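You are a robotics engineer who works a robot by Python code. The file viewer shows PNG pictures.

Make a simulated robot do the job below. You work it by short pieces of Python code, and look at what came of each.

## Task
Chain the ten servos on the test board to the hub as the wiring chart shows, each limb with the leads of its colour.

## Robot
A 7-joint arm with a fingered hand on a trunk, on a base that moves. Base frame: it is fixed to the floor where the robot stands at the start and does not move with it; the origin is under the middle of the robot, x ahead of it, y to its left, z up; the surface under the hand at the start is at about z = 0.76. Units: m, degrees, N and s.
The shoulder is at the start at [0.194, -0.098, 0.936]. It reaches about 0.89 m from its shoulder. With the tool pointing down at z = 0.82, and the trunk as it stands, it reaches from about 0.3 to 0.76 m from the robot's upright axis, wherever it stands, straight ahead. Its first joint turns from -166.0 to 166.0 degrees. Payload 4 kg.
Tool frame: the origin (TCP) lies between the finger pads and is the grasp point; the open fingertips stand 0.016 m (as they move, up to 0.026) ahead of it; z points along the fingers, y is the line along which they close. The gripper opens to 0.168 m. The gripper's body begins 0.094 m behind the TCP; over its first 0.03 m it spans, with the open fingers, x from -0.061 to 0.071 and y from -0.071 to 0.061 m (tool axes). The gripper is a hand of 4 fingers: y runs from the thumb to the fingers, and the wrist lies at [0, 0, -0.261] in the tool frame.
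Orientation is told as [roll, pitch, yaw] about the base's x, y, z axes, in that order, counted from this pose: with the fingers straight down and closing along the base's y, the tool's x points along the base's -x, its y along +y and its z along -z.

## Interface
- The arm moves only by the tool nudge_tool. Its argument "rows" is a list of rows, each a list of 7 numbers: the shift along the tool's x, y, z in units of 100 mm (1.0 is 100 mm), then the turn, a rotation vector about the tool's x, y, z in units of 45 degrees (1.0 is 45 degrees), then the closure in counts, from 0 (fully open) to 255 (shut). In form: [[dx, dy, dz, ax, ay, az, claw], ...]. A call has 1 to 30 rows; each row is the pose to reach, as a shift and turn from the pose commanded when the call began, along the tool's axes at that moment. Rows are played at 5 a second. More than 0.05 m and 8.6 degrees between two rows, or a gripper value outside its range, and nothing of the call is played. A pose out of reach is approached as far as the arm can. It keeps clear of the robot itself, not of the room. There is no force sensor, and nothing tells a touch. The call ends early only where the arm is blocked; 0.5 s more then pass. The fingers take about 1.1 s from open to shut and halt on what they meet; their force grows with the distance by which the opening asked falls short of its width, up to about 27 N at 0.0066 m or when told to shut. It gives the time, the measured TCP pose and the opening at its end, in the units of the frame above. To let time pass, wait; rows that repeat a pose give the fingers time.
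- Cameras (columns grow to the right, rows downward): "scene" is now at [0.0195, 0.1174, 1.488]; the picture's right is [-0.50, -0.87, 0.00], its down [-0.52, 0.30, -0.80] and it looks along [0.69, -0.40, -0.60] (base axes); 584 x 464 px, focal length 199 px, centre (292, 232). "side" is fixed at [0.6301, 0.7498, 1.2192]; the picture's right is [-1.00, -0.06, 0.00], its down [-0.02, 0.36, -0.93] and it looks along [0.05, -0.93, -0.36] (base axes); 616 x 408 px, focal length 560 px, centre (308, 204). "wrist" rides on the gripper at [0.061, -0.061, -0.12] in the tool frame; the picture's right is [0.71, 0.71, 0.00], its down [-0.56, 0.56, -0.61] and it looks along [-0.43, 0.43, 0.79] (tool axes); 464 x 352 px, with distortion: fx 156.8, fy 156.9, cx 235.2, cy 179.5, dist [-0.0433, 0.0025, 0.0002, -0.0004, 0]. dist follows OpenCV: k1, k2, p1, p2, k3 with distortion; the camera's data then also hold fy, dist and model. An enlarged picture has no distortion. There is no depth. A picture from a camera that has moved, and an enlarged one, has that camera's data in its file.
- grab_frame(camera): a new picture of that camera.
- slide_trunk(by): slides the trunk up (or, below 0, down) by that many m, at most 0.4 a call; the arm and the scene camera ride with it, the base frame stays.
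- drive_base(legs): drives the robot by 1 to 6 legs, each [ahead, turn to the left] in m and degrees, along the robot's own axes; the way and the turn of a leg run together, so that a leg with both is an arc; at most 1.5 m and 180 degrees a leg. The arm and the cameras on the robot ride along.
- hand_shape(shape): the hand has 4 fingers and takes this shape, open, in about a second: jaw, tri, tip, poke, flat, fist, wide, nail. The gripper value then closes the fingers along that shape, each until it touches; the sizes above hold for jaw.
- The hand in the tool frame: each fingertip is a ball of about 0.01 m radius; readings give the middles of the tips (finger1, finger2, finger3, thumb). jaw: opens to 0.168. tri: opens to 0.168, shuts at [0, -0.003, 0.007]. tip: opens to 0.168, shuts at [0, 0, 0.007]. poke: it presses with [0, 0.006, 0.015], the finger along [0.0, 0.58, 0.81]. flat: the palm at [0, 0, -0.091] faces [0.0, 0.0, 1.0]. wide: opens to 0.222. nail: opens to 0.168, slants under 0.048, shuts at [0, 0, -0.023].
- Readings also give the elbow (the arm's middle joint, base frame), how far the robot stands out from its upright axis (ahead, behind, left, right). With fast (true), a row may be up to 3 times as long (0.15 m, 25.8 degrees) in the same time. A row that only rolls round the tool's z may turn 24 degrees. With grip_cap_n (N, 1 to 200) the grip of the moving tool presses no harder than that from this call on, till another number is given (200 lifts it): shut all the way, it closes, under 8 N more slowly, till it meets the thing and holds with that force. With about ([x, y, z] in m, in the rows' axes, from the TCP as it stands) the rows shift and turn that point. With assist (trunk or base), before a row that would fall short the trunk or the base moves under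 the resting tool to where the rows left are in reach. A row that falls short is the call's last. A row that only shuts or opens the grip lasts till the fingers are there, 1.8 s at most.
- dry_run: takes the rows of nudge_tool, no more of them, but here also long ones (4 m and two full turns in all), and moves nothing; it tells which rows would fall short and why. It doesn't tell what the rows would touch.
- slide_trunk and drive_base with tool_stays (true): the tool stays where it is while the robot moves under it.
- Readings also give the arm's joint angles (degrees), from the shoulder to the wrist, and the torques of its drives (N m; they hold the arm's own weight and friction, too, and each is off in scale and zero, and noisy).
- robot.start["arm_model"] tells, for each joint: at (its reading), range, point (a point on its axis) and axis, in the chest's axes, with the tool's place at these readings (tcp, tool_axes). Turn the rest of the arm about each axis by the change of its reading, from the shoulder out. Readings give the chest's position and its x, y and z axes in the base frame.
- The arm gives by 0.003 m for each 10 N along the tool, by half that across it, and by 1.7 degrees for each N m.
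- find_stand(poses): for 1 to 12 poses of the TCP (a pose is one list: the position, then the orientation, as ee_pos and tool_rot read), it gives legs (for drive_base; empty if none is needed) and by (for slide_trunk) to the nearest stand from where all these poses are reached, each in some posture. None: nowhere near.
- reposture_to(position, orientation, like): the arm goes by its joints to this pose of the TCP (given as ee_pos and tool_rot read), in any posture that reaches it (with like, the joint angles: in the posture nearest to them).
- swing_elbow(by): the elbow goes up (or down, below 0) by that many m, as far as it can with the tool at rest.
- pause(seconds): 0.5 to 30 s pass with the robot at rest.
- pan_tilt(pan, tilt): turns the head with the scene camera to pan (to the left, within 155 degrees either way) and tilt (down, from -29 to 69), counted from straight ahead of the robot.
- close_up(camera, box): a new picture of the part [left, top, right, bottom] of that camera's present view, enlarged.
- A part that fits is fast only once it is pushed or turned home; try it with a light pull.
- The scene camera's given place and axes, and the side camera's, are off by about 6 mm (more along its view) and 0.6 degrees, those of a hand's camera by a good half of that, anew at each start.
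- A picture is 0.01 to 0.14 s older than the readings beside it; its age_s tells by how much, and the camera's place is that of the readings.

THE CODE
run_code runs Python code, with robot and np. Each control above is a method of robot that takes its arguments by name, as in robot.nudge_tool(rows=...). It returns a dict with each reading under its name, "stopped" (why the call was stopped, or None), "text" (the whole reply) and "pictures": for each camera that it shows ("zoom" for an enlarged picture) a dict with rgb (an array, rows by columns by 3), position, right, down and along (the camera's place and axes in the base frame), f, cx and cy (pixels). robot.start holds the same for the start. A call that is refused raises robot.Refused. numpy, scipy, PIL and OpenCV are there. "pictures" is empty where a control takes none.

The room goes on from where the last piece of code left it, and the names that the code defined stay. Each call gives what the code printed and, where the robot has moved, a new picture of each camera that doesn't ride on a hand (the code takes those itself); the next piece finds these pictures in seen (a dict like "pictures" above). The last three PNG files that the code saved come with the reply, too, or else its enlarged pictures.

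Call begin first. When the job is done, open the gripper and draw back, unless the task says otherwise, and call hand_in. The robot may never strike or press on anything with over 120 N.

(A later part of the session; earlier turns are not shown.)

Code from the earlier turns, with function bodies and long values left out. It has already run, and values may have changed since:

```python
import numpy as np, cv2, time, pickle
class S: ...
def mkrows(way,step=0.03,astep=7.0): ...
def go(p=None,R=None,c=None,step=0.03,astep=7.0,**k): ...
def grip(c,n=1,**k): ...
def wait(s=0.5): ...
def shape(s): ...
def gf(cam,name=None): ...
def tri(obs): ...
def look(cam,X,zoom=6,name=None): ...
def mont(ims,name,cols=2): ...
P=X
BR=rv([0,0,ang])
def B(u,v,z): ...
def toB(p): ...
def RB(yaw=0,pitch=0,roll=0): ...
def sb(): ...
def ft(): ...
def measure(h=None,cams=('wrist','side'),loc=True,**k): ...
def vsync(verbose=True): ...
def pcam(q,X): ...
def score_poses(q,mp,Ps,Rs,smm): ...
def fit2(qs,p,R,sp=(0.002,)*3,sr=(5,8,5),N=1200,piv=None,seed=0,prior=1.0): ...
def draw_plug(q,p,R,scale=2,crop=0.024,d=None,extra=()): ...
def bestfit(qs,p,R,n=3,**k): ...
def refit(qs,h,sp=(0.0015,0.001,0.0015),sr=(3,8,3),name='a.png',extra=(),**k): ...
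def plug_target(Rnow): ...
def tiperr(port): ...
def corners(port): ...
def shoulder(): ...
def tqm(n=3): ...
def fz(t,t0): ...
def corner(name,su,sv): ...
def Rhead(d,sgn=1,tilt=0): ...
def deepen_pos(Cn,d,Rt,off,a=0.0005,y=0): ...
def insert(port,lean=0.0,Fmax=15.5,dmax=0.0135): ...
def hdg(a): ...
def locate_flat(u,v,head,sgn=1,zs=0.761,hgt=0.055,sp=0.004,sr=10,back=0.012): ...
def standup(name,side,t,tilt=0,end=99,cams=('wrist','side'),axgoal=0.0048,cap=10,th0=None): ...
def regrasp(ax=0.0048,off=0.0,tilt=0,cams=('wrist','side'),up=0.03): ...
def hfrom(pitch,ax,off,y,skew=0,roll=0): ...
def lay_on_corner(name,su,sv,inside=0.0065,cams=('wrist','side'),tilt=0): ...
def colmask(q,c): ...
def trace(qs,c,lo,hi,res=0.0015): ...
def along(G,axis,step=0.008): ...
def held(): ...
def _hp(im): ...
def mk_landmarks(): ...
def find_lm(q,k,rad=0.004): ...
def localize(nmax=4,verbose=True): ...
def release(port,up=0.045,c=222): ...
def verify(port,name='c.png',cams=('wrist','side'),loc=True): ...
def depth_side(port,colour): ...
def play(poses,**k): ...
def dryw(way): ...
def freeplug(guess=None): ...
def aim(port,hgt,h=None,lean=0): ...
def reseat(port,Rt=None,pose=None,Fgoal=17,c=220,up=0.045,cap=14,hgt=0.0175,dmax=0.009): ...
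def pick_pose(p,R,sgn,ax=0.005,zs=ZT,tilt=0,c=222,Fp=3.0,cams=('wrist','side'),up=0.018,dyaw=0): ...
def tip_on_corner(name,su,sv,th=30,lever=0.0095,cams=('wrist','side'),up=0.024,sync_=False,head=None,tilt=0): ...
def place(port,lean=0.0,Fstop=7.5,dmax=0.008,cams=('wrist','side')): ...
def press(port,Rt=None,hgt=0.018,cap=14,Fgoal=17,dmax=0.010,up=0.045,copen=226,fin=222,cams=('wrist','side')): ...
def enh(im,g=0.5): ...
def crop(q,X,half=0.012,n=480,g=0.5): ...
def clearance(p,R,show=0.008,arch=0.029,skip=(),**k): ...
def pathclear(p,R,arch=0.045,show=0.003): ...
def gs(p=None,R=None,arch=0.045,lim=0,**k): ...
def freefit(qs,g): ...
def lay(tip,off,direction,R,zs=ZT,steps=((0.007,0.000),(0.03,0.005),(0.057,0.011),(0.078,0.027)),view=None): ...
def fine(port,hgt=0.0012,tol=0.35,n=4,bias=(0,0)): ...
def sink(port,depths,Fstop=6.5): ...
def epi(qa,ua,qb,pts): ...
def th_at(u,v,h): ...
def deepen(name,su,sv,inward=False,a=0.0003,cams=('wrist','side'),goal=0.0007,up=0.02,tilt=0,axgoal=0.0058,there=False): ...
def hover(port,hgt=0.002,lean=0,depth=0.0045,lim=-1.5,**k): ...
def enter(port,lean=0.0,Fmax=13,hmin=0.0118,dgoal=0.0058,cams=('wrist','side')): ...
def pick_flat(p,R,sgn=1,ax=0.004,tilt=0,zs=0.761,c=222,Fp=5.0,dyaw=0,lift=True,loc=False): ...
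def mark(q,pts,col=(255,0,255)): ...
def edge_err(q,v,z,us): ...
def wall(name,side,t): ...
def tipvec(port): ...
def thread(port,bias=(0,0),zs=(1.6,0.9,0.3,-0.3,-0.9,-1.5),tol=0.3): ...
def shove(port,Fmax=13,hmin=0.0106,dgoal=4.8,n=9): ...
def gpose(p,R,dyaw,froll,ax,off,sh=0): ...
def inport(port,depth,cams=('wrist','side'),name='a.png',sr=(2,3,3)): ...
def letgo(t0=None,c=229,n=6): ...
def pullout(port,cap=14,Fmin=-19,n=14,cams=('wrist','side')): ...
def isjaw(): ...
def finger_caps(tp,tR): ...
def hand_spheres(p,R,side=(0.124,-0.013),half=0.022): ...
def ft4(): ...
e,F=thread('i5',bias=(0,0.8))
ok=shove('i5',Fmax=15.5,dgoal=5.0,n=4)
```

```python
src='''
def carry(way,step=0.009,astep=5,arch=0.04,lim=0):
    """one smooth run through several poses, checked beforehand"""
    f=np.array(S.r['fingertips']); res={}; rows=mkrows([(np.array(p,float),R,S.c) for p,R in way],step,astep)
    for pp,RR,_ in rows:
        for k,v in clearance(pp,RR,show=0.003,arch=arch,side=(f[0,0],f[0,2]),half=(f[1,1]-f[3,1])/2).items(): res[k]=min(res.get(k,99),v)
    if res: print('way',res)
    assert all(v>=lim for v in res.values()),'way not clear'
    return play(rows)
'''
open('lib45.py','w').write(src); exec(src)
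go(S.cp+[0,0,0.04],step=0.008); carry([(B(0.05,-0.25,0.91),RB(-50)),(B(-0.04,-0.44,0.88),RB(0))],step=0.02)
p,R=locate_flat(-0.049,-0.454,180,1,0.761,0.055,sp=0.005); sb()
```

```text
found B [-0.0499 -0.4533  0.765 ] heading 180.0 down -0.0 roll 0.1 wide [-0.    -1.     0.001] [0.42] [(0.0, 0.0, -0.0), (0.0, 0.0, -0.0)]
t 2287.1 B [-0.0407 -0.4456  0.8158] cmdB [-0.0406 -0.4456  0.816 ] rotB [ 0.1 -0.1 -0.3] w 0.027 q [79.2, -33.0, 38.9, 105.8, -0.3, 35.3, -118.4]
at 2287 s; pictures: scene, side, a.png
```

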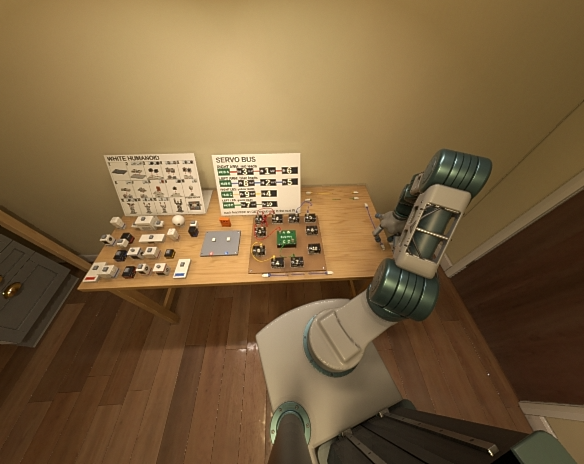

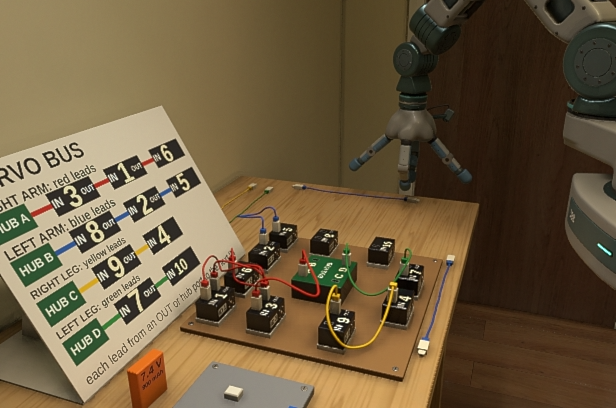

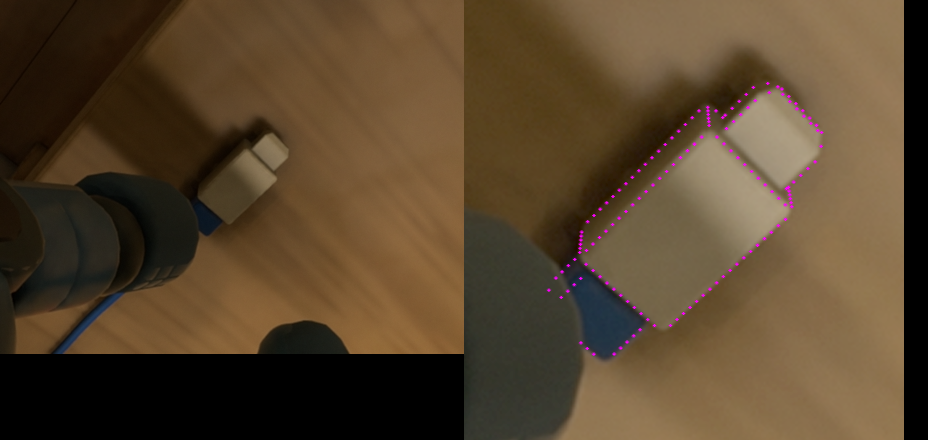

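```python
ok=pick_flat(p,R,1,ax=0.0035,zs=0.761,Fp=7,lift=False); print(ok)
z=S.g[2]+0.007
way=[(B(-0.046,-0.452,z),RB(0)),(B(-0.04,-0.40,z),RB(-11)),(B(-0.028,-0.35,z),RB(-22)),(B(-0.012,-0.30,z),RB(-33)),(B(-0.012,-0.258,z),RB(-40))]
carry(way,step=0.009,lim=-1); print(ft())
go(S.cp-[0,0,0.0035],step=0.002); grip(212); wait(0.5); go(S.cp+[0,0,0.03],step=0.006)
p,R=locate_flat(-0.015,-0.256,140,1,0.761,0.055,sp=0.005); sb()
```

```text
{}
seen B [-0.0514 -0.4525  0.765 ] heading 179.9 down 0.1 roll -0.0 wide [-0.002 -1.    -0.   ] [0.42] [(0.0, 0.1, -0.0)]
down -0.0026 9.5 w=22.1 f2=[-0.4 20.1  5.8] th=[ -0.5 -20.    6. ] side=[123.3 -12.5] z=0.7770 tq=[-15.42, -2.72]
w=9.4 f2=[-0.1 13.6  7. ] th=[  0.4 -14.1   6.4] side=[116.5  -7.1] z=0.7771 tq=[-16.24, -2.41]
w=7.8 f2=[-0.1 13.6  7. ] th=[  0.4 -14.1   6.4] side=[111.6  -3. ] z=0.7793 tq=[-20.06, -3.69]
{'pitch': 1.5, 'ax': 0.0045, 'off': 0.0061, 'y': -0.0005} skew 0.6 roll 5.2 [0.41] [(0.2, 0.2, -0.0)]
True
w=7.1 f2=[-0.2 12.9  7.4] th=[  0.4 -14.1   6.4] side=[111.6  -3. ] z=0.7822 tq=[-16.98, -3.0]
found B [-0.0151 -0.2561  0.765 ] heading 140.0 down 0.1 roll -0.1 wide [-0.643 -0.766 -0.001] [0.46] [(0.0, 0.0, -0.0), (0.0, 0.0, -0.0)]
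t 2309.5 B [-0.0025 -0.2537  0.816 ] cmdB [-0.0032 -0.255   0.816 ] rotB [  0.2  -0.3 -40.3] w 0.0277 q [60.3, -38.1, 31.4, 120.5, 0.0, 27.9, -54.7]
at 2310 s; pictures: scene, side, a.png
```

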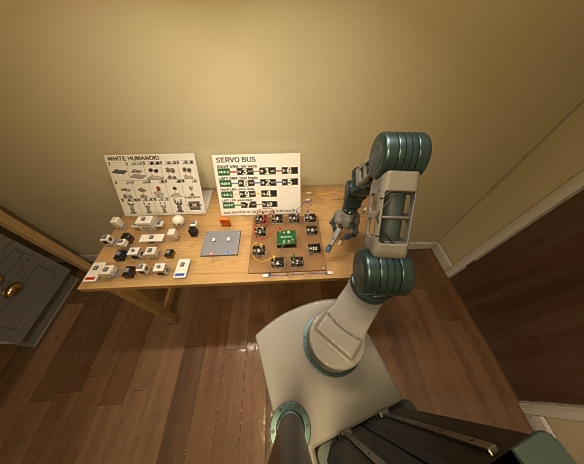

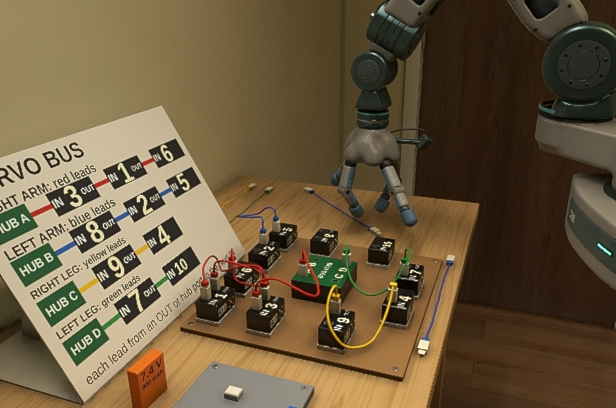

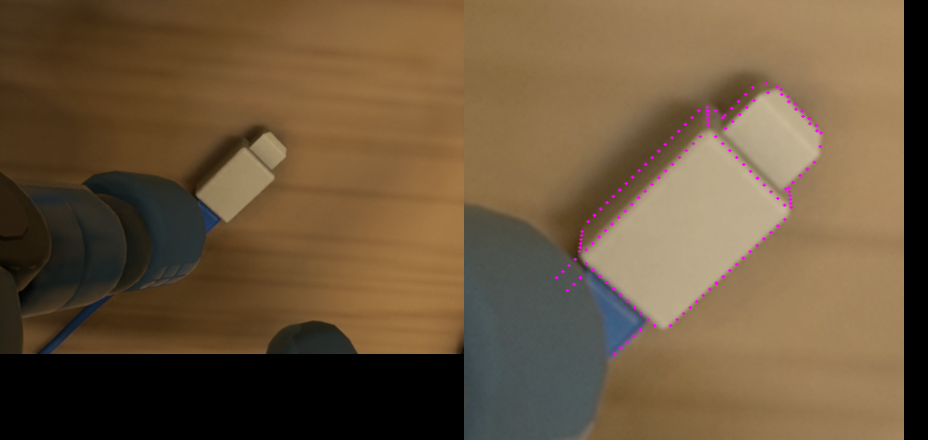

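```python
src='''
def to_deepen(way,name,su,sv,step=0.009,inward=False,tilt=0,cams=('wrist','side'),arch=0.034,**k):
    Cn,d=corner(name,su,sv); Rt=Rhead(-d if inward else d,S.sgn,tilt); pd=deepen_pos(Cn,d,Rt,0.008,0.0003,0)
    carry(way+[(pd+[0,0,0.008],Rt),(pd+[0,0,0.003],Rt)],step=step,arch=arch); held(); wait(0.5); vsync(); measure(loc=False,n=2,sr=(4,10,4),cams=cams)
    deepen(name,su,sv,there=True,inward=inward,tilt=tilt,cams=cams,**k)
'''
open('lib45.py','a').write(src); exec(src)
ok=pick_flat(p,R,1,ax=0.0035,zs=0.761,Fp=7); print(ok)
if ok: to_deepen([(B(-0.022,-0.232,0.826),RB(-44)),(B(-0.045,-0.16,0.83),RB(-46))],'10',-1,1); sb()
```

```text
{}
seen B [-0.015  -0.2569  0.765 ] heading 139.8 down 0.2 roll -0.0 wide [-0.645 -0.764 -0.   ] [0.48] [(0.0, 0.0, -0.0)]
down -0.0018 11.0 w=22.1 f2=[-0.3 19.9  6.2] th=[ -0.1 -19.8   5.8] side=[124.3 -11.8] z=0.7764 tq=[-13.24, -2.15]
w=8.9 f2=[-0.2 13.2  6.5] th=[ -0.3 -13.3   7.3] side=[114.   -4.8] z=0.7767 tq=[-14.44, -2.58]
w=8.3 f2=[-0.2 13.2  6.5] th=[ -0.3 -13.3   7.3] side=[112.4  -2.9] z=0.7933 tq=[-16.85, -2.92]
{'pitch': -0.5, 'ax': 0.0044, 'off': 0.0063, 'y': 0.0003} skew 0.5 roll 0.6 [0.44] [(0.1, 0.1, -0.0)]
True
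loc 10 d [ 0.  -1.3  0.2] sig [0.1  0.12 0.12] res 18.5 tcp-cmd [ 0.46  1.   -1.24]
{'pitch': 0.2, 'ax': 0.0043, 'off': 0.0066, 'y': 0.0004} skew 0.7 roll 1.8 [0.46, 0.33] [(0.0, 0.1, -0.0)]
{'pinch+1/s10': 0.8, 'pinch-1/s10': 0.8}
{'pitch': 1.4, 'ax': 0.0049, 'off': 0.0018, 'y': 0.0006} skew 0.5 roll 0.5 [0.48, 0.38] [(0.0, 0.1, -0.4)]
{'pitch': 0.9, 'ax': 0.0051, 'off': 0.0014, 'y': 0.0008} skew 0.2 roll 1.2 [0.47, 0.38] [(0.0, 0.0, -0.5)]
{'pitch': 1.4, 'ax': 0.0051, 'off': 0.0008, 'y': 0.0007} skew 0.2 roll 0.7 [0.48, 0.38] [(0.0, 0.0, -0.0)]
{'pitch': 0.6, 'ax': 0.0049, 'off': 0.0024, 'y': 0.0003} skew 0.5 roll -1.3 [0.44, 0.36] [(0.0, 0.1, -0.2)]
w=7.4 f2=[-0.1 14.3  7.3] th=[ -0.5 -14.7   6.6] side=[112.4  -2.9] z=0.8371 tq=[-12.5, -2.87]
t 2332.6 B [-0.0784 -0.0997  0.8371] cmdB [-0.0784 -0.0997  0.8371] rotB [  0.3   0.1 -45.3] w 0.0074 q [51.6, -58.0, 18.1, 138.3, 0.0, 23.2, -20.9]
at 2333 s; pictures: scene, side, a.png
```

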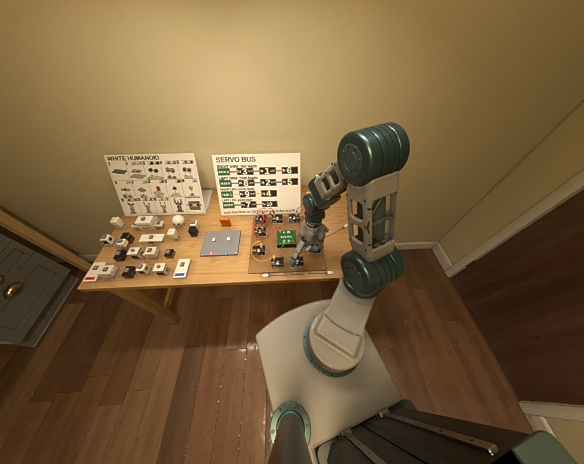

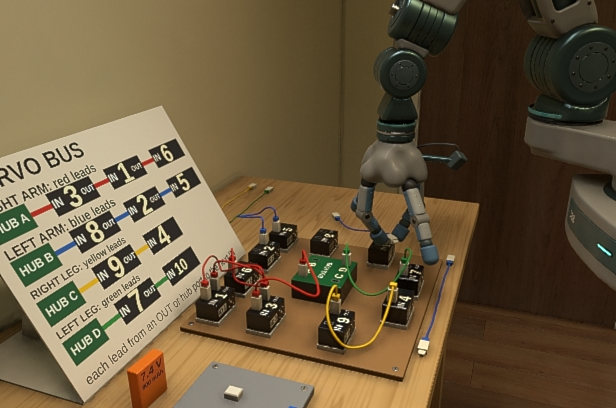

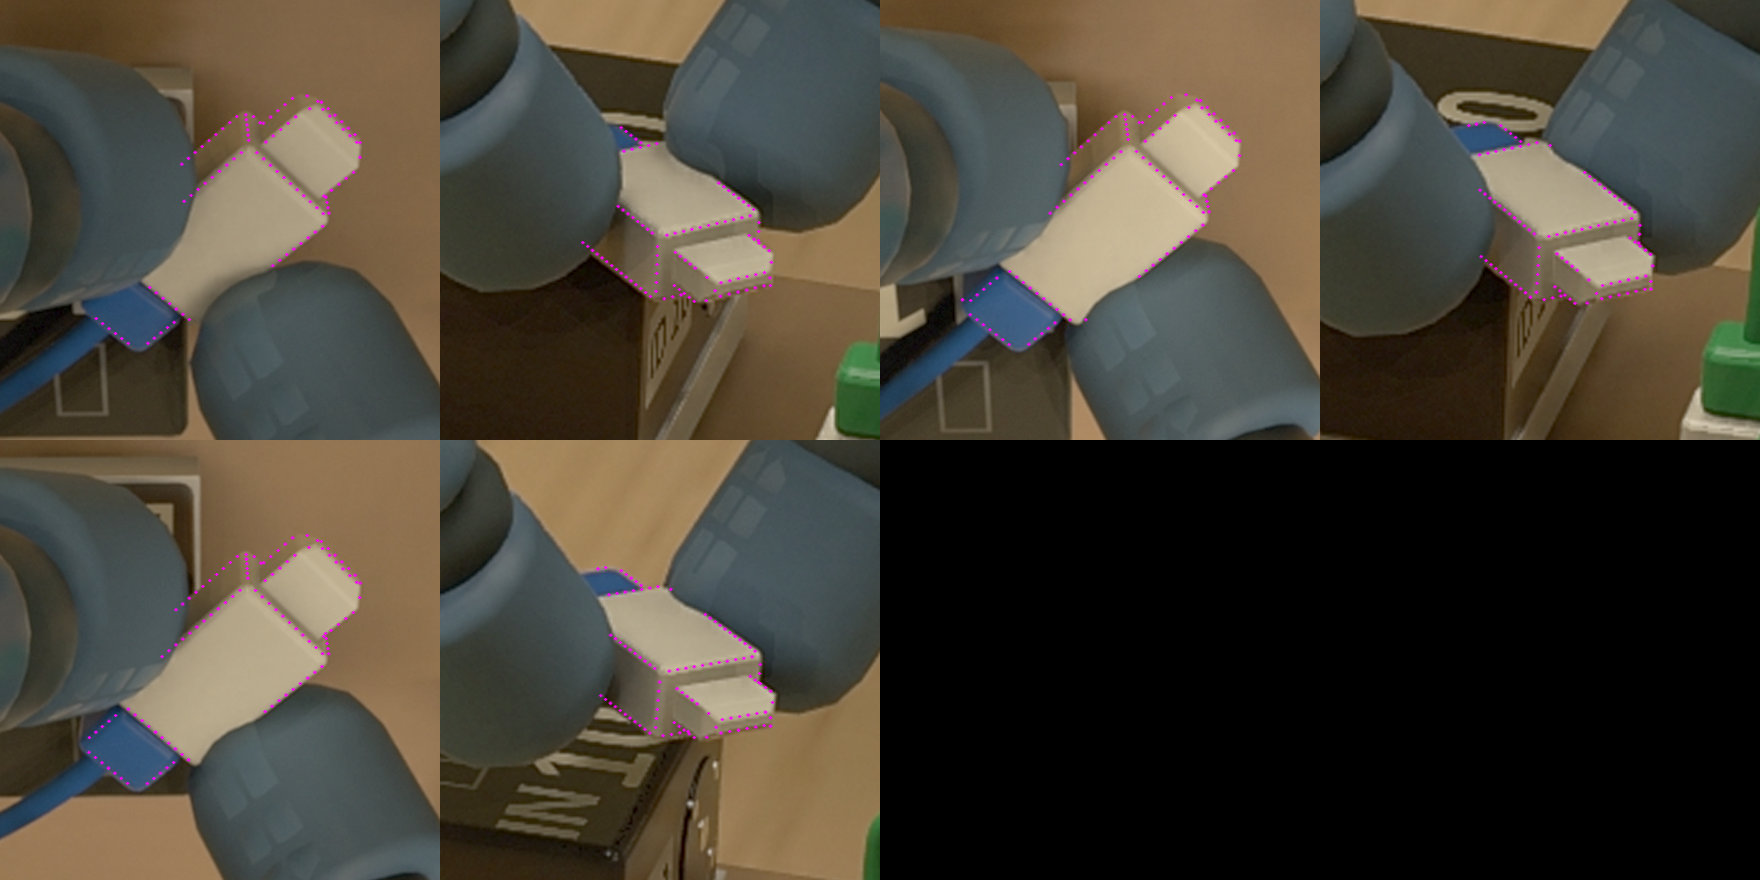

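```python
deepen('10',-1,1,goal=-0.0004)
tip_on_corner('10',-1,1,th=33); sb()
```

```text
{'pinch+1/s10': 0.8, 'pinch-1/s10': 0.8}
loc 8 d [ 0.5 -0.1  0.8] sig [0.12 0.15 0.16] res 18.0 tcp-cmd [-0.12  0.32 -0.27]
{'pitch': 0.3, 'ax': 0.0051, 'off': 0.002, 'y': 0.0001} skew 0.7 roll -0.9 [0.46, 0.39] [(0.0, 0.1, -0.9)]
{'pitch': 4.1, 'ax': 0.005, 'off': -0.0008, 'y': 0.0003} skew 0.6 roll 0.6 [0.47, 0.37] [(0.0, 0.1, -0.0)]
{'pitch': 2.1, 'ax': 0.005, 'off': -0.0006, 'y': 0.0004} skew 0.4 roll 0.9 [0.45, 0.36] [(0.0, 0.0, -0.0)]
w=4.8 f2=[-0.5 11.3  6. ] th=[  0.3 -11.3   6.1] side=[112.4  -2.9] z=0.8375 tq=[-12.56, -3.04]
{}
{'pitch': 18.1, 'ax': 0.005, 'off': -0.001, 'y': 0.0001} skew -0.0 roll 0.2 [0.46, 0.46] [(0.0, 0.1, -0.0), (0.0, 0.0, -0.1)]
t 2348.0 B [-0.0863 -0.0899  0.8298] cmdB [-0.0863 -0.0899  0.8298] rotB [ -0.3  -0.  -44.9] w 0.0047 q [52.9, -62.4, 20.3, 137.4, 0.2, 22.6, -18.3]
at 2348 s; pictures: scene, side, a.png
```

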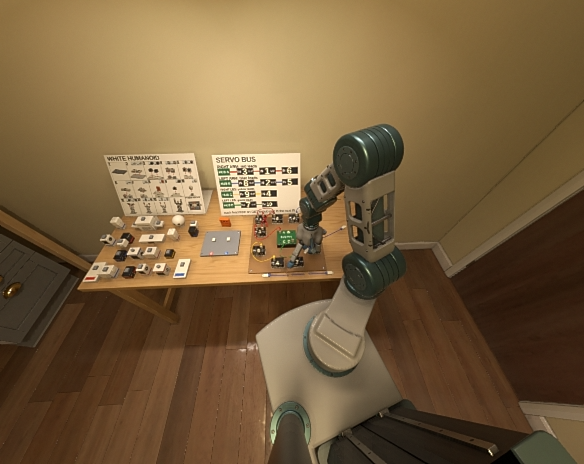

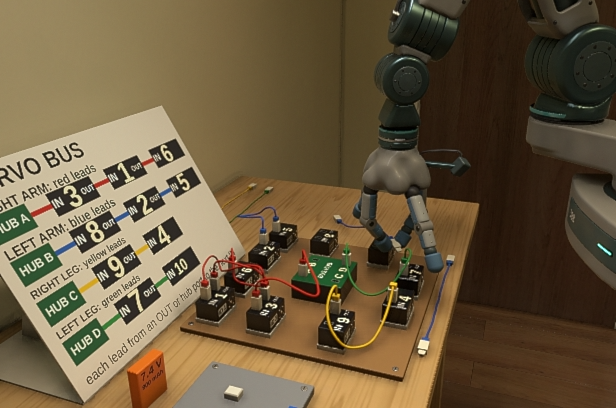

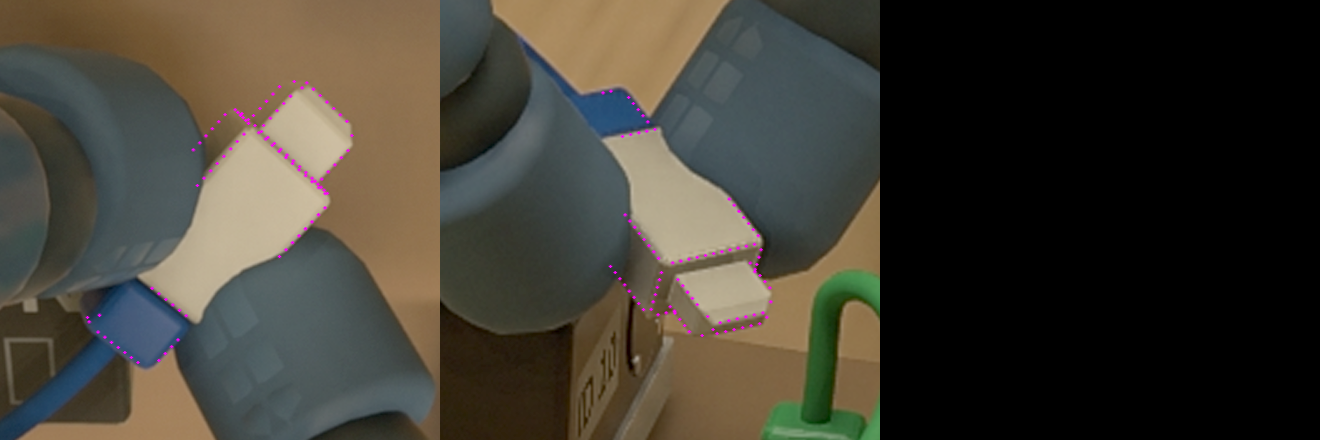

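```python
tip_on_corner('10',-1,1,th=40)
gs(B(-0.085,-0.105,0.842),step=0.006); gs(B(-0.075,-0.185,0.842),step=0.006); gs(B(-0.062,-0.185,0.842),RB(-90),step=0.006,astep=4); held()
standup('10','R',-0.062,0,end=99); sb()
```

```text
{}
{'pitch': 31.1, 'ax': 0.0048, 'off': -0.0015, 'y': 0.0002} skew 0.9 roll -0.4 [0.44, 0.45] [(0.0, 0.1, -0.0), (0.2, 1.2, -3.3)]
{}
loc 4 d [-0.5 -0.2  0.7] sig [0.16 0.22 0.24] res 14.1 tcp-cmd [-0.41 -0.38  0.2 ]
{'pitch': 30.3, 'ax': 0.0048, 'off': -0.0005, 'y': 0.0006} skew 0.2 roll -0.9 [0.44, 0.43] [(0.0, 0.2, -0.0)]
{'pitch': 47.1, 'ax': 0.0043, 'off': -0.0006, 'y': 0.0002} skew -0.4 roll -0.6 [0.38, 0.36] [(0.0, 0.0, -0.0)]
{'pitch': 96.0, 'ax': 0.0031, 'off': 0.0, 'y': -0.0003} skew -0.3 roll -0.8 [0.4, 0.36] [(0.0, 0.2, -0.1), (0.0, 0.2, -0.1), (0.0, 0.2, -0.1)]
w=3.7 f2=[-0.2 10.   5.8] th=[ 0.1 -9.8  6. ] side=[97.  5.] z=0.8373 tq=[-12.99, -2.96]
t 2375.8 B [-0.0607 -0.1548  0.8373] cmdB [-0.0607 -0.1548  0.8373] rotB [  0.2  -0.3 -89.7] w 0.0037 q [54.7, -50.0, 19.2, 136.1, 0.2, 24.8, 12.3]
at 2376 s; pictures: scene, side, a.png
```

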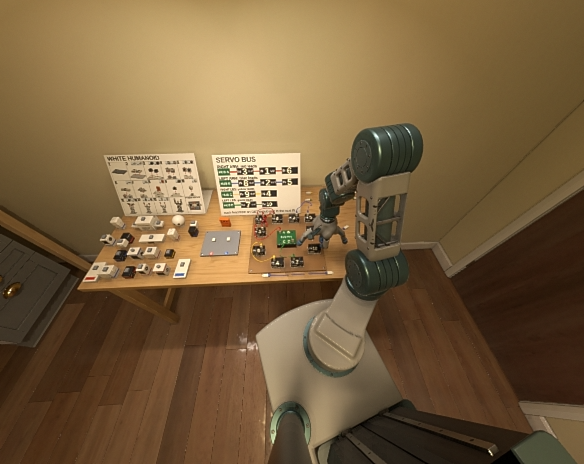

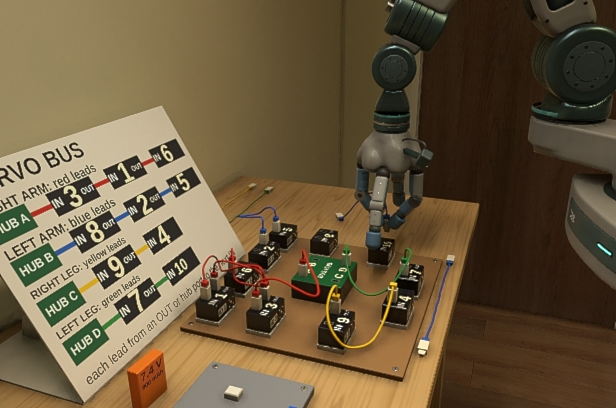

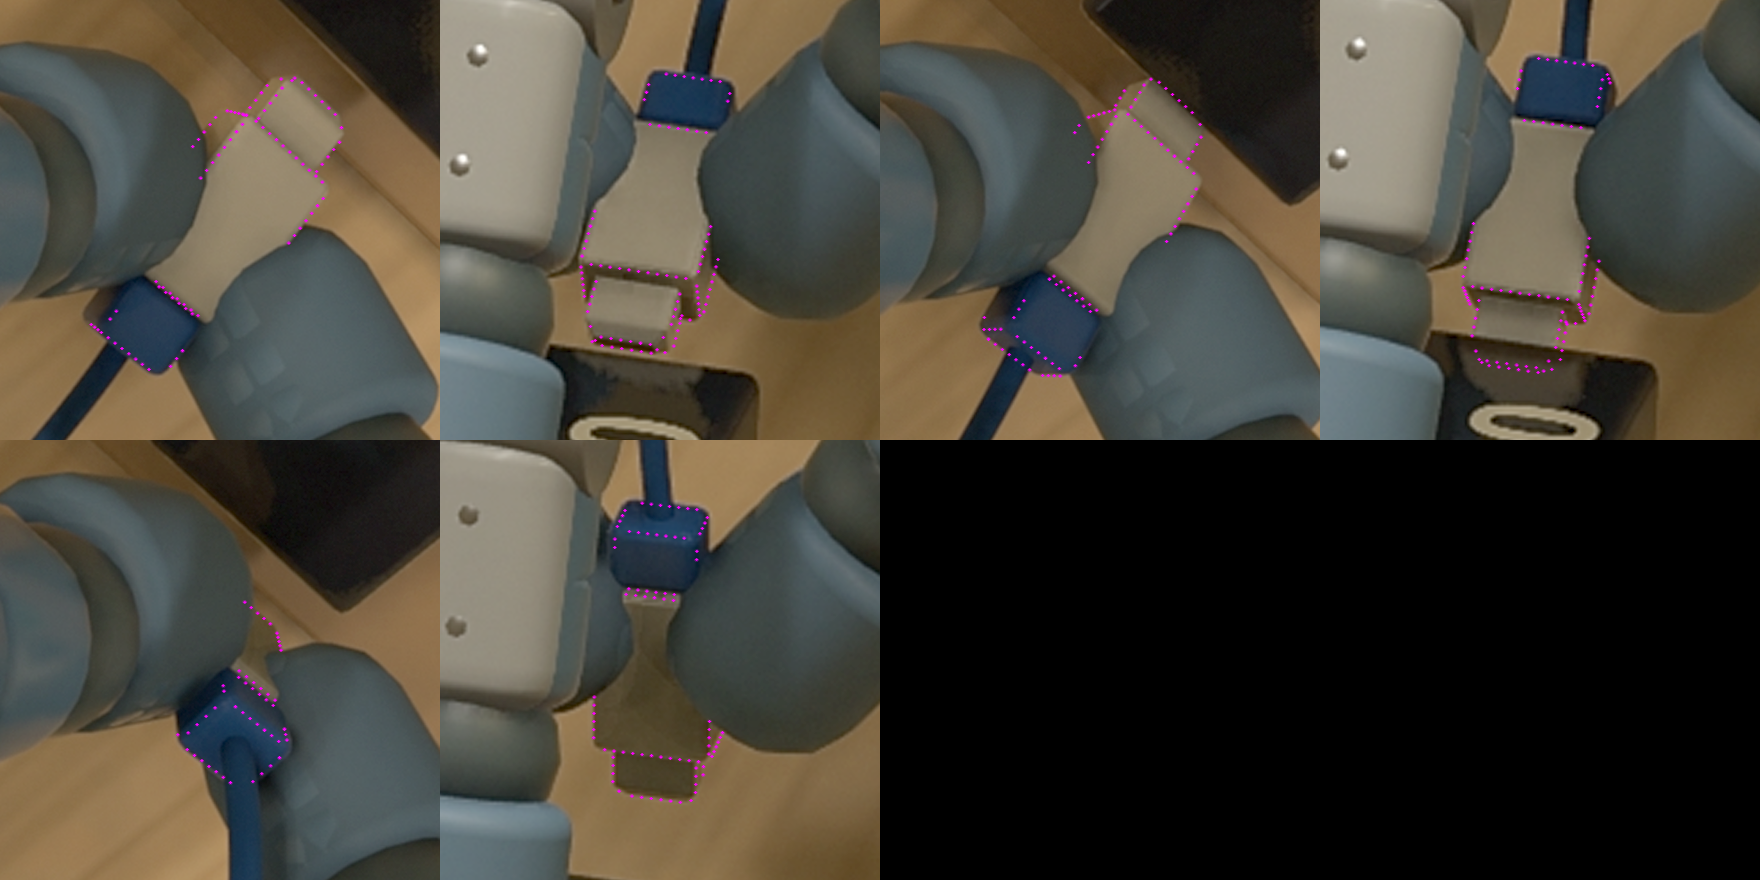

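```python
way=[(B(-0.05,-0.17,0.87),RB(-90)),(B(-0.0,-0.215,0.95),RB(-90)),(B(0.045,-0.27,1.02),RB(-90)),(B(0.05,-0.29,1.05),RB(-90))]
print(dryw(way))
play(mkrows([(p_,R_,255) for p_,R_ in way],0.008))
wait(3); held(); sb(); g=freeplug(S.p+BR@[0.015,-0.035,-0.205])
```

```text
every row is in reach

t 2387.2 B [ 0.0513 -0.2901  1.0515] cmdB [ 0.05 -0.29  1.05] rotB [ -0.2  -0.2 -89.7] w 0.0037 q [59.3, -32.6, 15.8, 88.9, 0.8, 75.4, -10.5]
at 2387 s; pictures: scene, side, a.png
```

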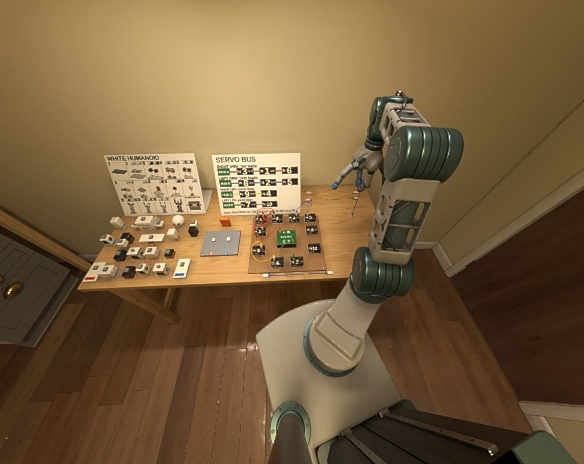

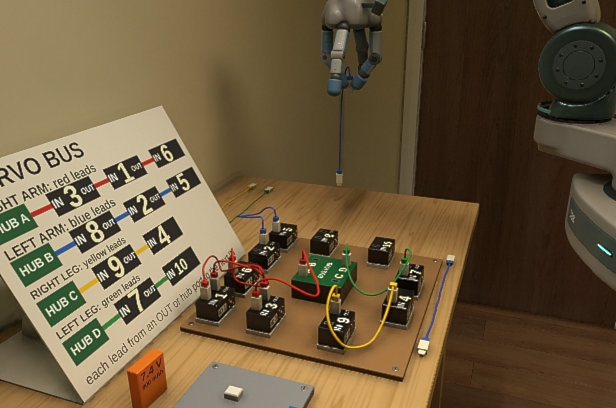

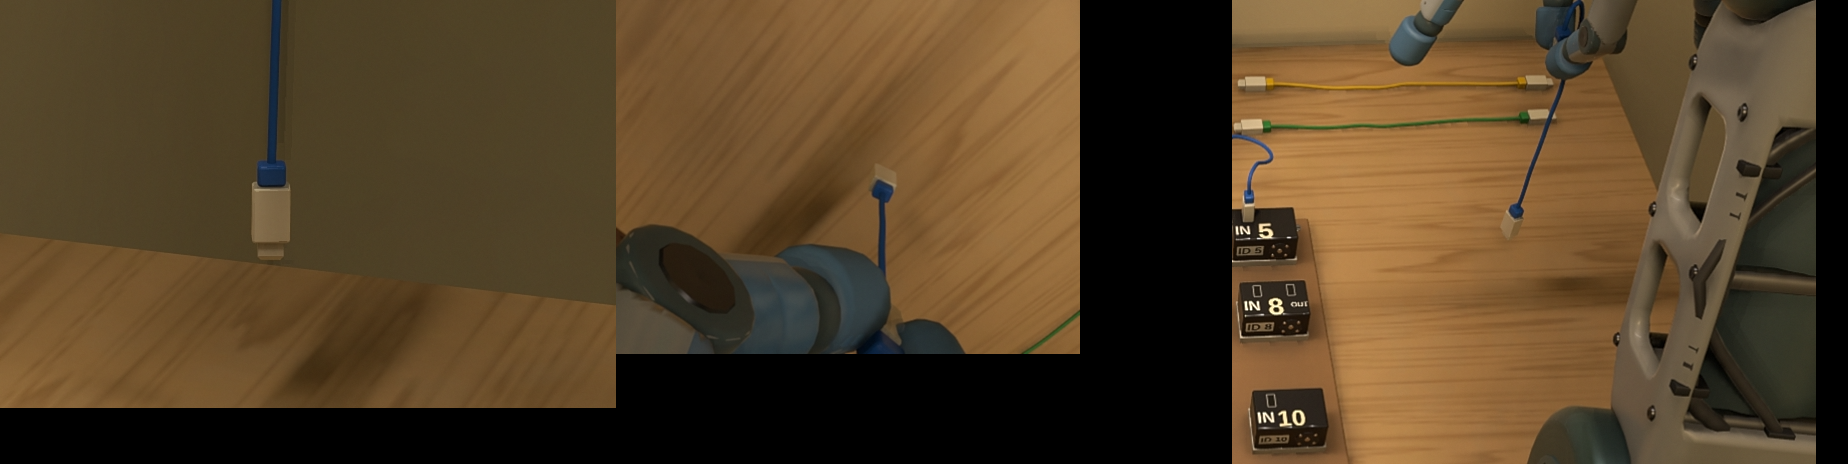

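```python
a,b,c=S.fq
X,res=tri([(a,(271,212)),(b,(884-616,178)),(c,(1511-1232,225))]); print(toB(X),res)
pf,Rf=freefit([a,b,c],X); off=toB(pf+Rf[:,0]*0.017)-toB(S.p)
tip=(0.087,-0.362); h0=B(tip[0]-off[0],tip[1]-off[1],0.761-off[2])
go(h0+[0,0,0.03],RB(-90),step=0.006)
lay(tip,off,102,RB(-90),zs=0.761); held()
play(mkrows([(B(0.054,-0.195,0.913),RB(-90),255),(B(0.052,-0.158,0.875),RB(-90),255),(B(0.052,-0.139,0.845),RB(-90),255)],0.006)); wait(0.5); held(); vsync()
measure(loc=False,sr=(3,10,3),n=3,name=None); 
hover('o8',0.002,name='b.png'); print(ft()); sb()
```

```text
[ 0.0768 -0.3125  0.846 ] [0.0007422592208289901, 0.0014206836373883702, 0.001684899066007152]
free tip [ 0.0776 -0.3124  0.8294] from tcp [ 0.0263 -0.0223 -0.2221] wide axis 21 [0.45, 0.3, 0.34]
t 2401.7 B [ 0.0456 -0.2638  0.9573] cmdB [ 0.0445 -0.2634  0.9561] rotB [ -0.2  -0.2 -89.7] w 0.0037 q [58.5, -35.0, 19.4, 103.5, 0.4, 57.2, -6.8]
loc 10 d [ 0.6 -0.8 -0.7] sig [0.33 0.19 0.06] res 12.2 tcp-cmd [-0.08 -1.08  0.3 ]
{'pitch': 94.9, 'ax': 0.0038, 'off': 0.0001, 'y': -0.0002} skew 0.6 roll -1.6 [0.39, 0.37] [(0.0, 0.1, -0.0), (0.0, 0.1, -0.0)]
rot [ -0.6   4.9 -91.6] {}
loc 10 d [-0.1  0.2 -1.2] sig [0.24 0.18 0.06] res 13.2 tcp-cmd [ 0.49  0.9  -0.32]
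{'pitch': 94.7, 'ax': 0.0035, 'off': -0.0, 'y': -0.0003} skew 0.2 roll -0.9 [0.44, 0.3] [(0.0, 0.1, -0.0), (0.0, 0.2, -0.3)]
  o8: tip du 0.23 dv 1.06 dz 1.97 mm; tilt about u 0.1 v 0.5 yaw -0.6
w=3.7 f2=[-0.2 10.   5.8] th=[ 0.1 -9.8  6. ] side=[97.  5.] z=0.8322 tq=[-19.01, -3.76]
t 2410.4 B [ 0.0529 -0.1383  0.8322] cmdB [ 0.0529 -0.1383  0.8322] rotB [ -0.8   4.8 -91.6] w 0.0037 q [51.6, -40.0, 35.1, 108.9, -6.1, 35.8, 10.9]
at 2410 s; pictures: scene, side, a.png, b.png
```

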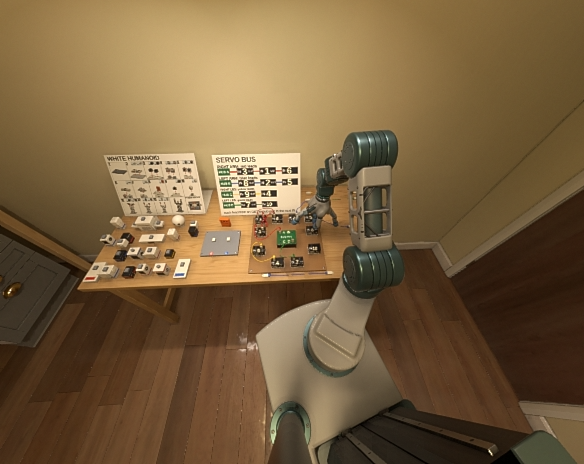

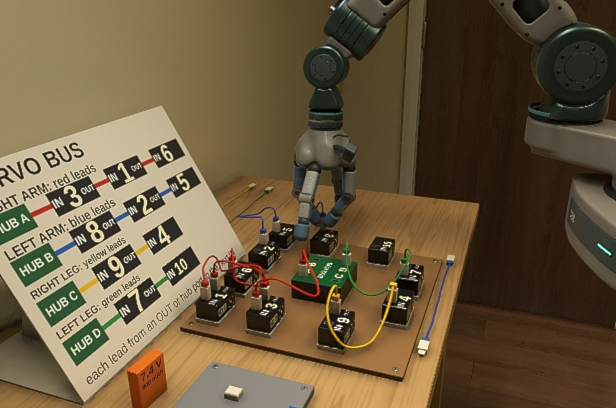

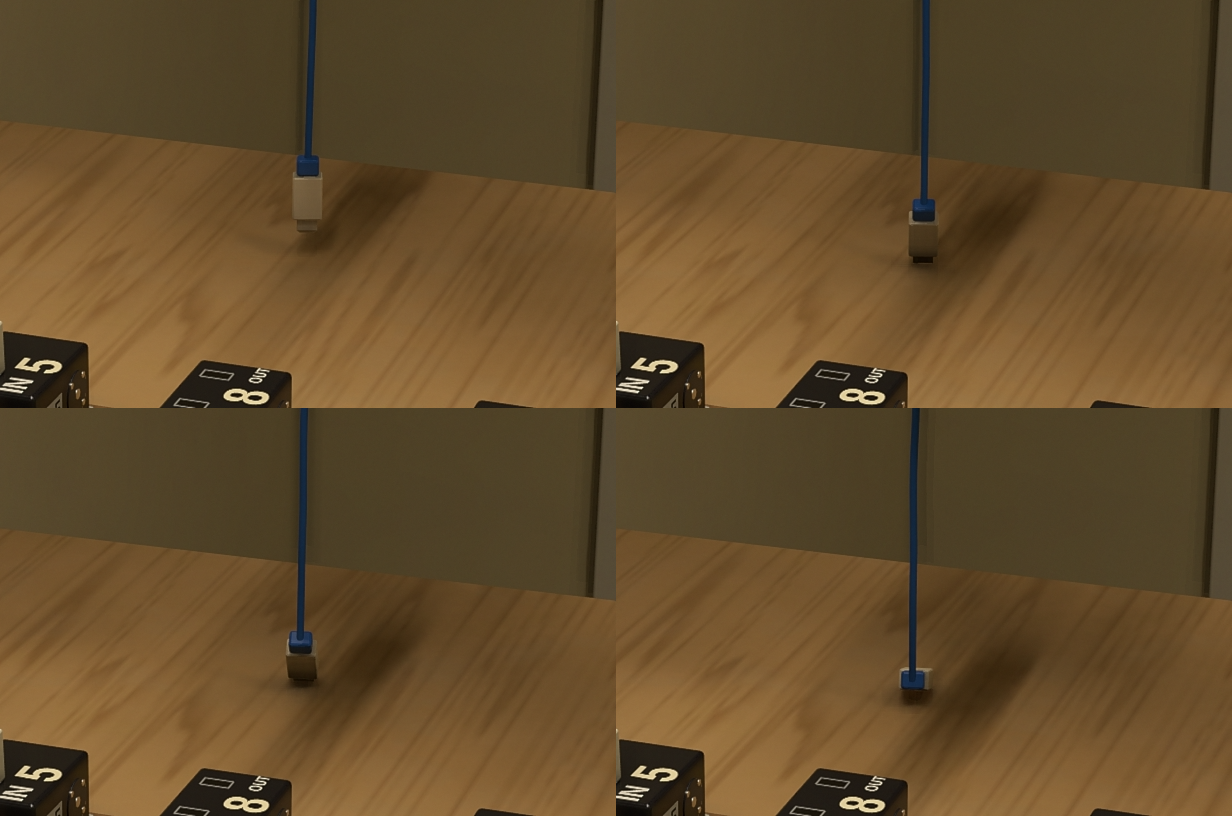

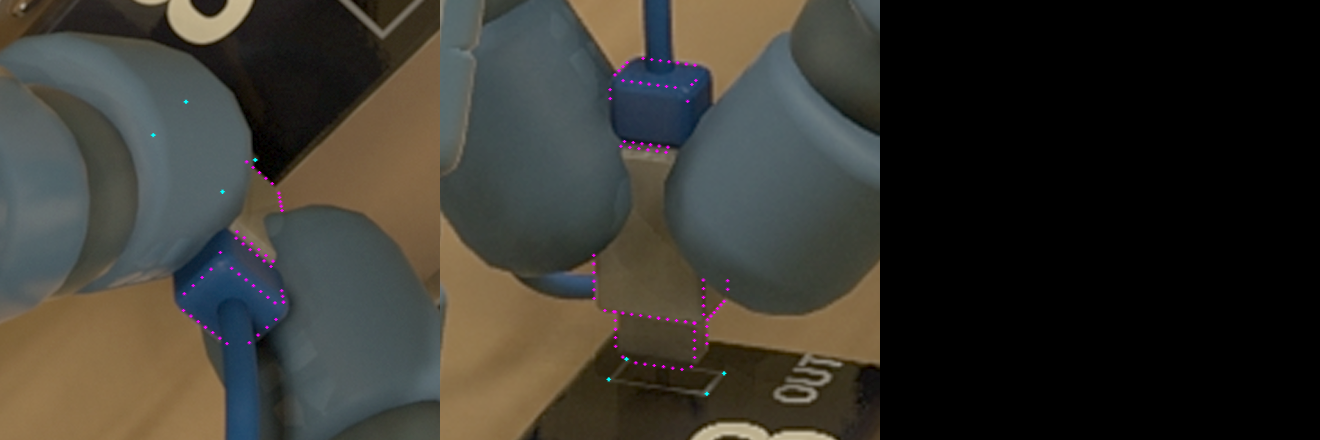

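```python
e,F=thread('o8',bias=(0,0.6)); print(e,F)
if F<6 and abs(e[0])<1.1 and abs(e[1]-0.8)<1.1 and e[2]<-0.6:
    ok=shove('o8',Fmax=12.5,dgoal=5.0); print(ok,S.depth,ft())
```

```text
thread [(0.3, 0.6, 1.6, -0.3), (-0.9, 0.8, 0.3, 1.8), (-0.1, 0.9, 0.5, 0.4), (-0.2, 0.9, -0.1, 2.2), (-0.2, -0.0, -0.5, 2.6), (0.3, 0.6, -1.4, 3.5)]
{'pitch': 94.4, 'ax': 0.0033, 'off': -0.0, 'y': -0.0004} skew -1.1 roll -1.4 [0.41, 0.3] [(0.0, 0.4, -0.7)]
  o8: tip du -0.19 dv 0.77 dz -1.18 mm; tilt about u 0.1 v 1.9 yaw 0.8
[-0.1937  0.7689 -1.1805] 3.5
shove [(5.1, 1.6), (6.5, 2.4), (7.7, 2.9), (8.6, 3.2), (9.8, 4.0), (10.2, 4.4), (8.1, 5.8)]
{'pitch': 93.4, 'ax': 0.0027, 'off': -0.0001, 'y': -0.0005} skew -1.8 roll -2.9 [0.44, 0.23] [(0.0, 0.0, -0.0), (0.1, 0.1, -0.2)]
  o8: tip du -0.18 dv 0.83 dz -5.24 mm; tilt about u 0.9 v 2.5 yaw 2.3
True 0.005235591985138899 w=2.6 f2=[0.2 9.8 6.1] th=[  0.1 -10.    6.3] side=[97.  5.] z=0.8242 tq=[-13.8, -2.79]
at 2430 s; pictures: scene, side, a.png
```

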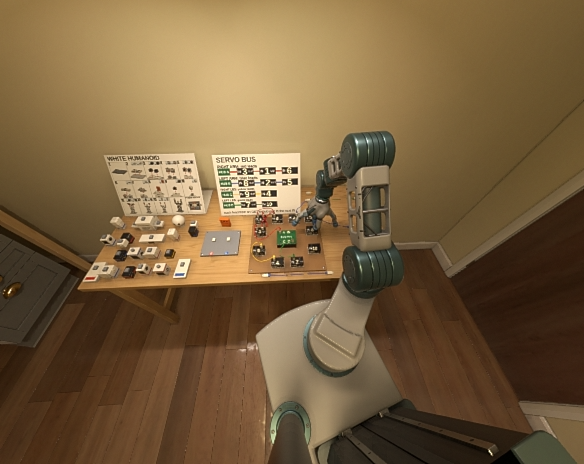

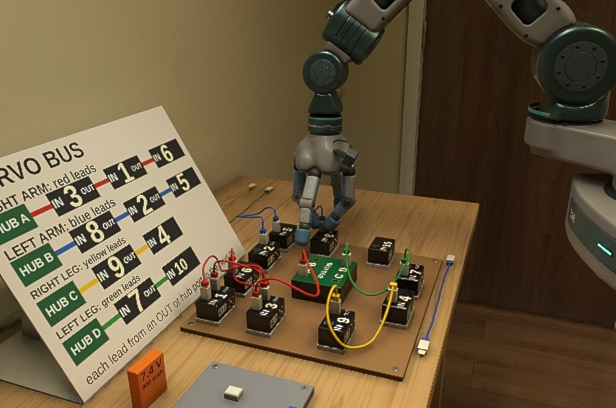

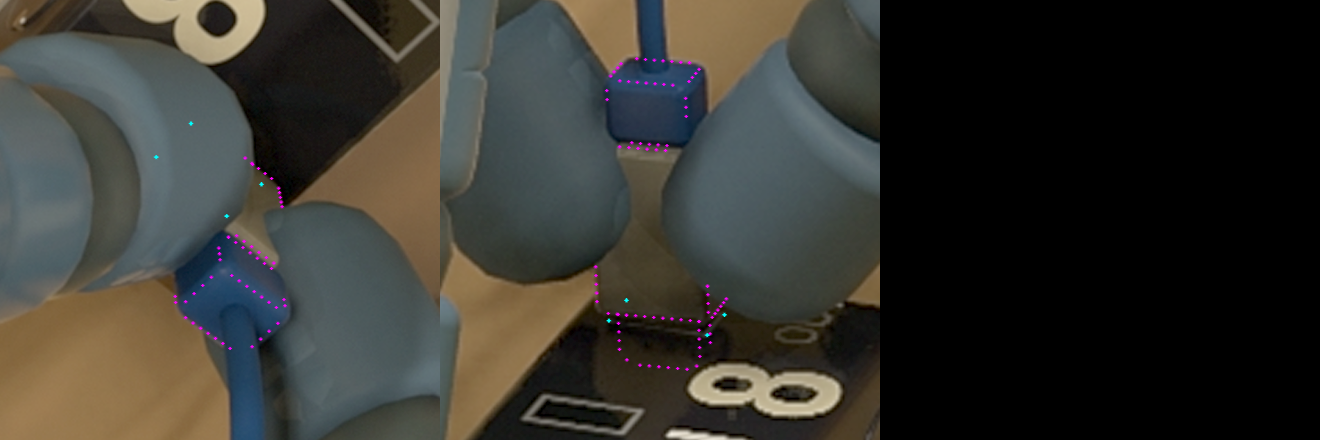

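```python
letgo(c=229); vsync(False)
Rt=RB(-90); g=P['o8']+BR@[0,0.0006,0.0178]-Rt@np.array([0,0,0.0065]); go(g,Rt,step=0.002,astep=2); wait(0.5); vsync(); 
def sf(): f=np.array(S.r['fingertips'])*1e3; return (round(S.r['grip_width']*1e3,1),round(f[1,1]-f[3,1],1),round((f[0,0]-f[2,0])/2,1))
for cap,co in ((14,229),(14,229),(10,229),(8,226),(6,229),(20,229)):
    grip(co,grip_cap_n=cap); wait(0.5); grip(255,grip_cap_n=cap); L=[sf()]
    for i in range(3): wait(1.0); L.append(sf())
    print(cap,co,[tuple(map(float,l)) for l in L])
grip(229); wait(0.5); inport('o8',0.0053)
```

```text
ease [4.8, 5.1, 3.6, 0.9]
w=18.1 f2=[ 0.5 17.6  5.4] th=[  0.1 -18.4   7. ] side=[123.6 -13.3] z=0.8247 tq=[-18.76, -3.85]
loc 10 d [-0.5 -1.2 -1.2] sig [0.24 0.2  0.05] res 14.4 tcp-cmd [0.06 0.32 0.45]
14 229 [(10.6, 26.1, 119.0), (10.6, 26.1, 100.8), (10.6, 26.1, 98.0), (10.6, 26.1, 98.0)]
14 229 [(7.6, 25.6, 114.0), (7.6, 25.6, 103.0), (7.6, 25.6, 103.0), (7.6, 25.6, 103.0)]
10 229 [(10.7, 26.4, 113.8), (10.6, 26.4, 101.4), (10.6, 26.4, 101.4), (10.6, 26.4, 96.8)]
8 226 [(12.0, 26.7, 112.8), (12.0, 26.7, 99.3), (12.0, 26.7, 97.6), (12.0, 26.7, 97.6)]
6 229 [(12.3, 27.9, 120.6), (12.4, 27.8, 103.2), (12.4, 27.8, 100.9), (12.4, 27.8, 97.2)]
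20 229 [(9.5, 25.1, 114.2), (9.5, 25.1, 100.4), (9.5, 25.1, 97.8), (9.5, 25.1, 97.8)]
inport [0.36, 0.35]  o8: tip du -0.29 dv 0.92 dz -5.20 mm; tilt about u 1.6 v 1.2 yaw 1.5
at 2472 s; pictures: scene, side, a.png
```

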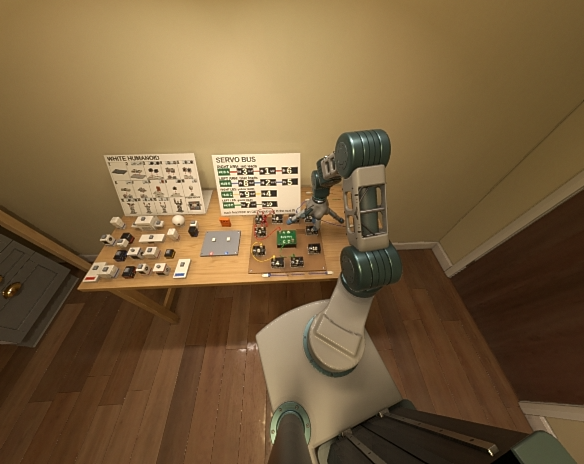

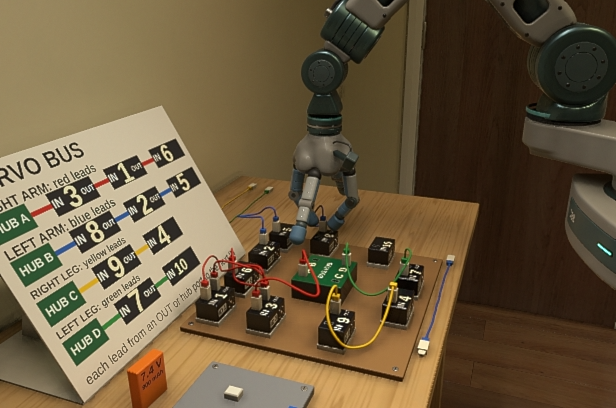

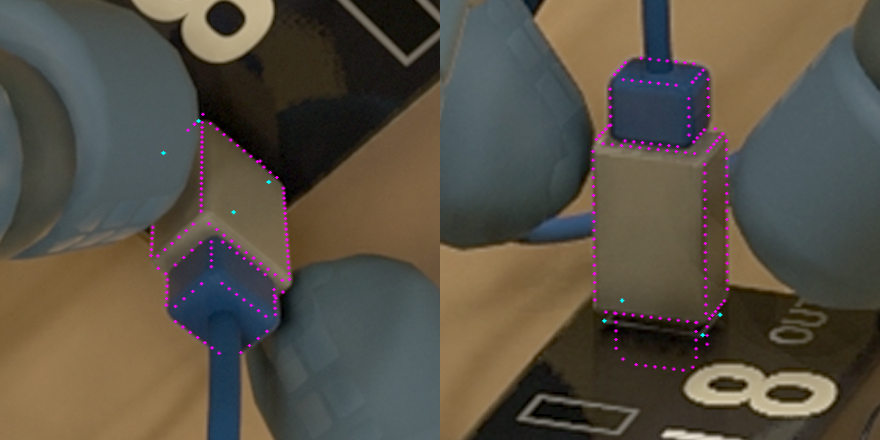

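```python
grip(222); go(S.cp+[0,0,0.05],step=0.005); gs(B(0.04,-0.17,0.92),RB(-90),step=0.01); wait(0.5)
shape('tri'); print(ft4())
for c_ in (180,215,235,255):
    grip(c_,grip_cap_n=5); wait(0.5); print(c_,ft4())
grip(225); wait(0.5)
a=gf('wrist'); b=look('side',S.p,4); mont([a,b],'a.png')
```

```text
w=168.2 [[94.6, 0.4, 5.1], [-1.0, 92.0, 7.0], [-94.7, 0.1, 6.4], [-0.6, -92.0, 6.7]]
180 w=48.2 [[33.8, 0.3, 7.4], [-0.1, 34.7, 7.0], [-33.6, 0.2, 6.8], [-0.3, -35.4, 7.5]]
215 w=26.3 [[23.5, -0.1, 7.7], [-0.4, 23.1, 6.5], [-21.9, -0.1, 6.9], [0.4, -23.6, 7.5]]
235 w=14.1 [[15.8, 0.2, 5.4], [0.8, 16.3, 6.9], [-16.6, 0.0, 6.9], [-0.1, -16.9, 6.6]]
255 w=0.2 [[11.0, 0.2, 7.9], [0.1, 10.4, 9.4], [-10.8, 0.4, 8.8], [0.1, -9.2, 7.8]]
at 2487 s; pictures: scene, side, a.png
```

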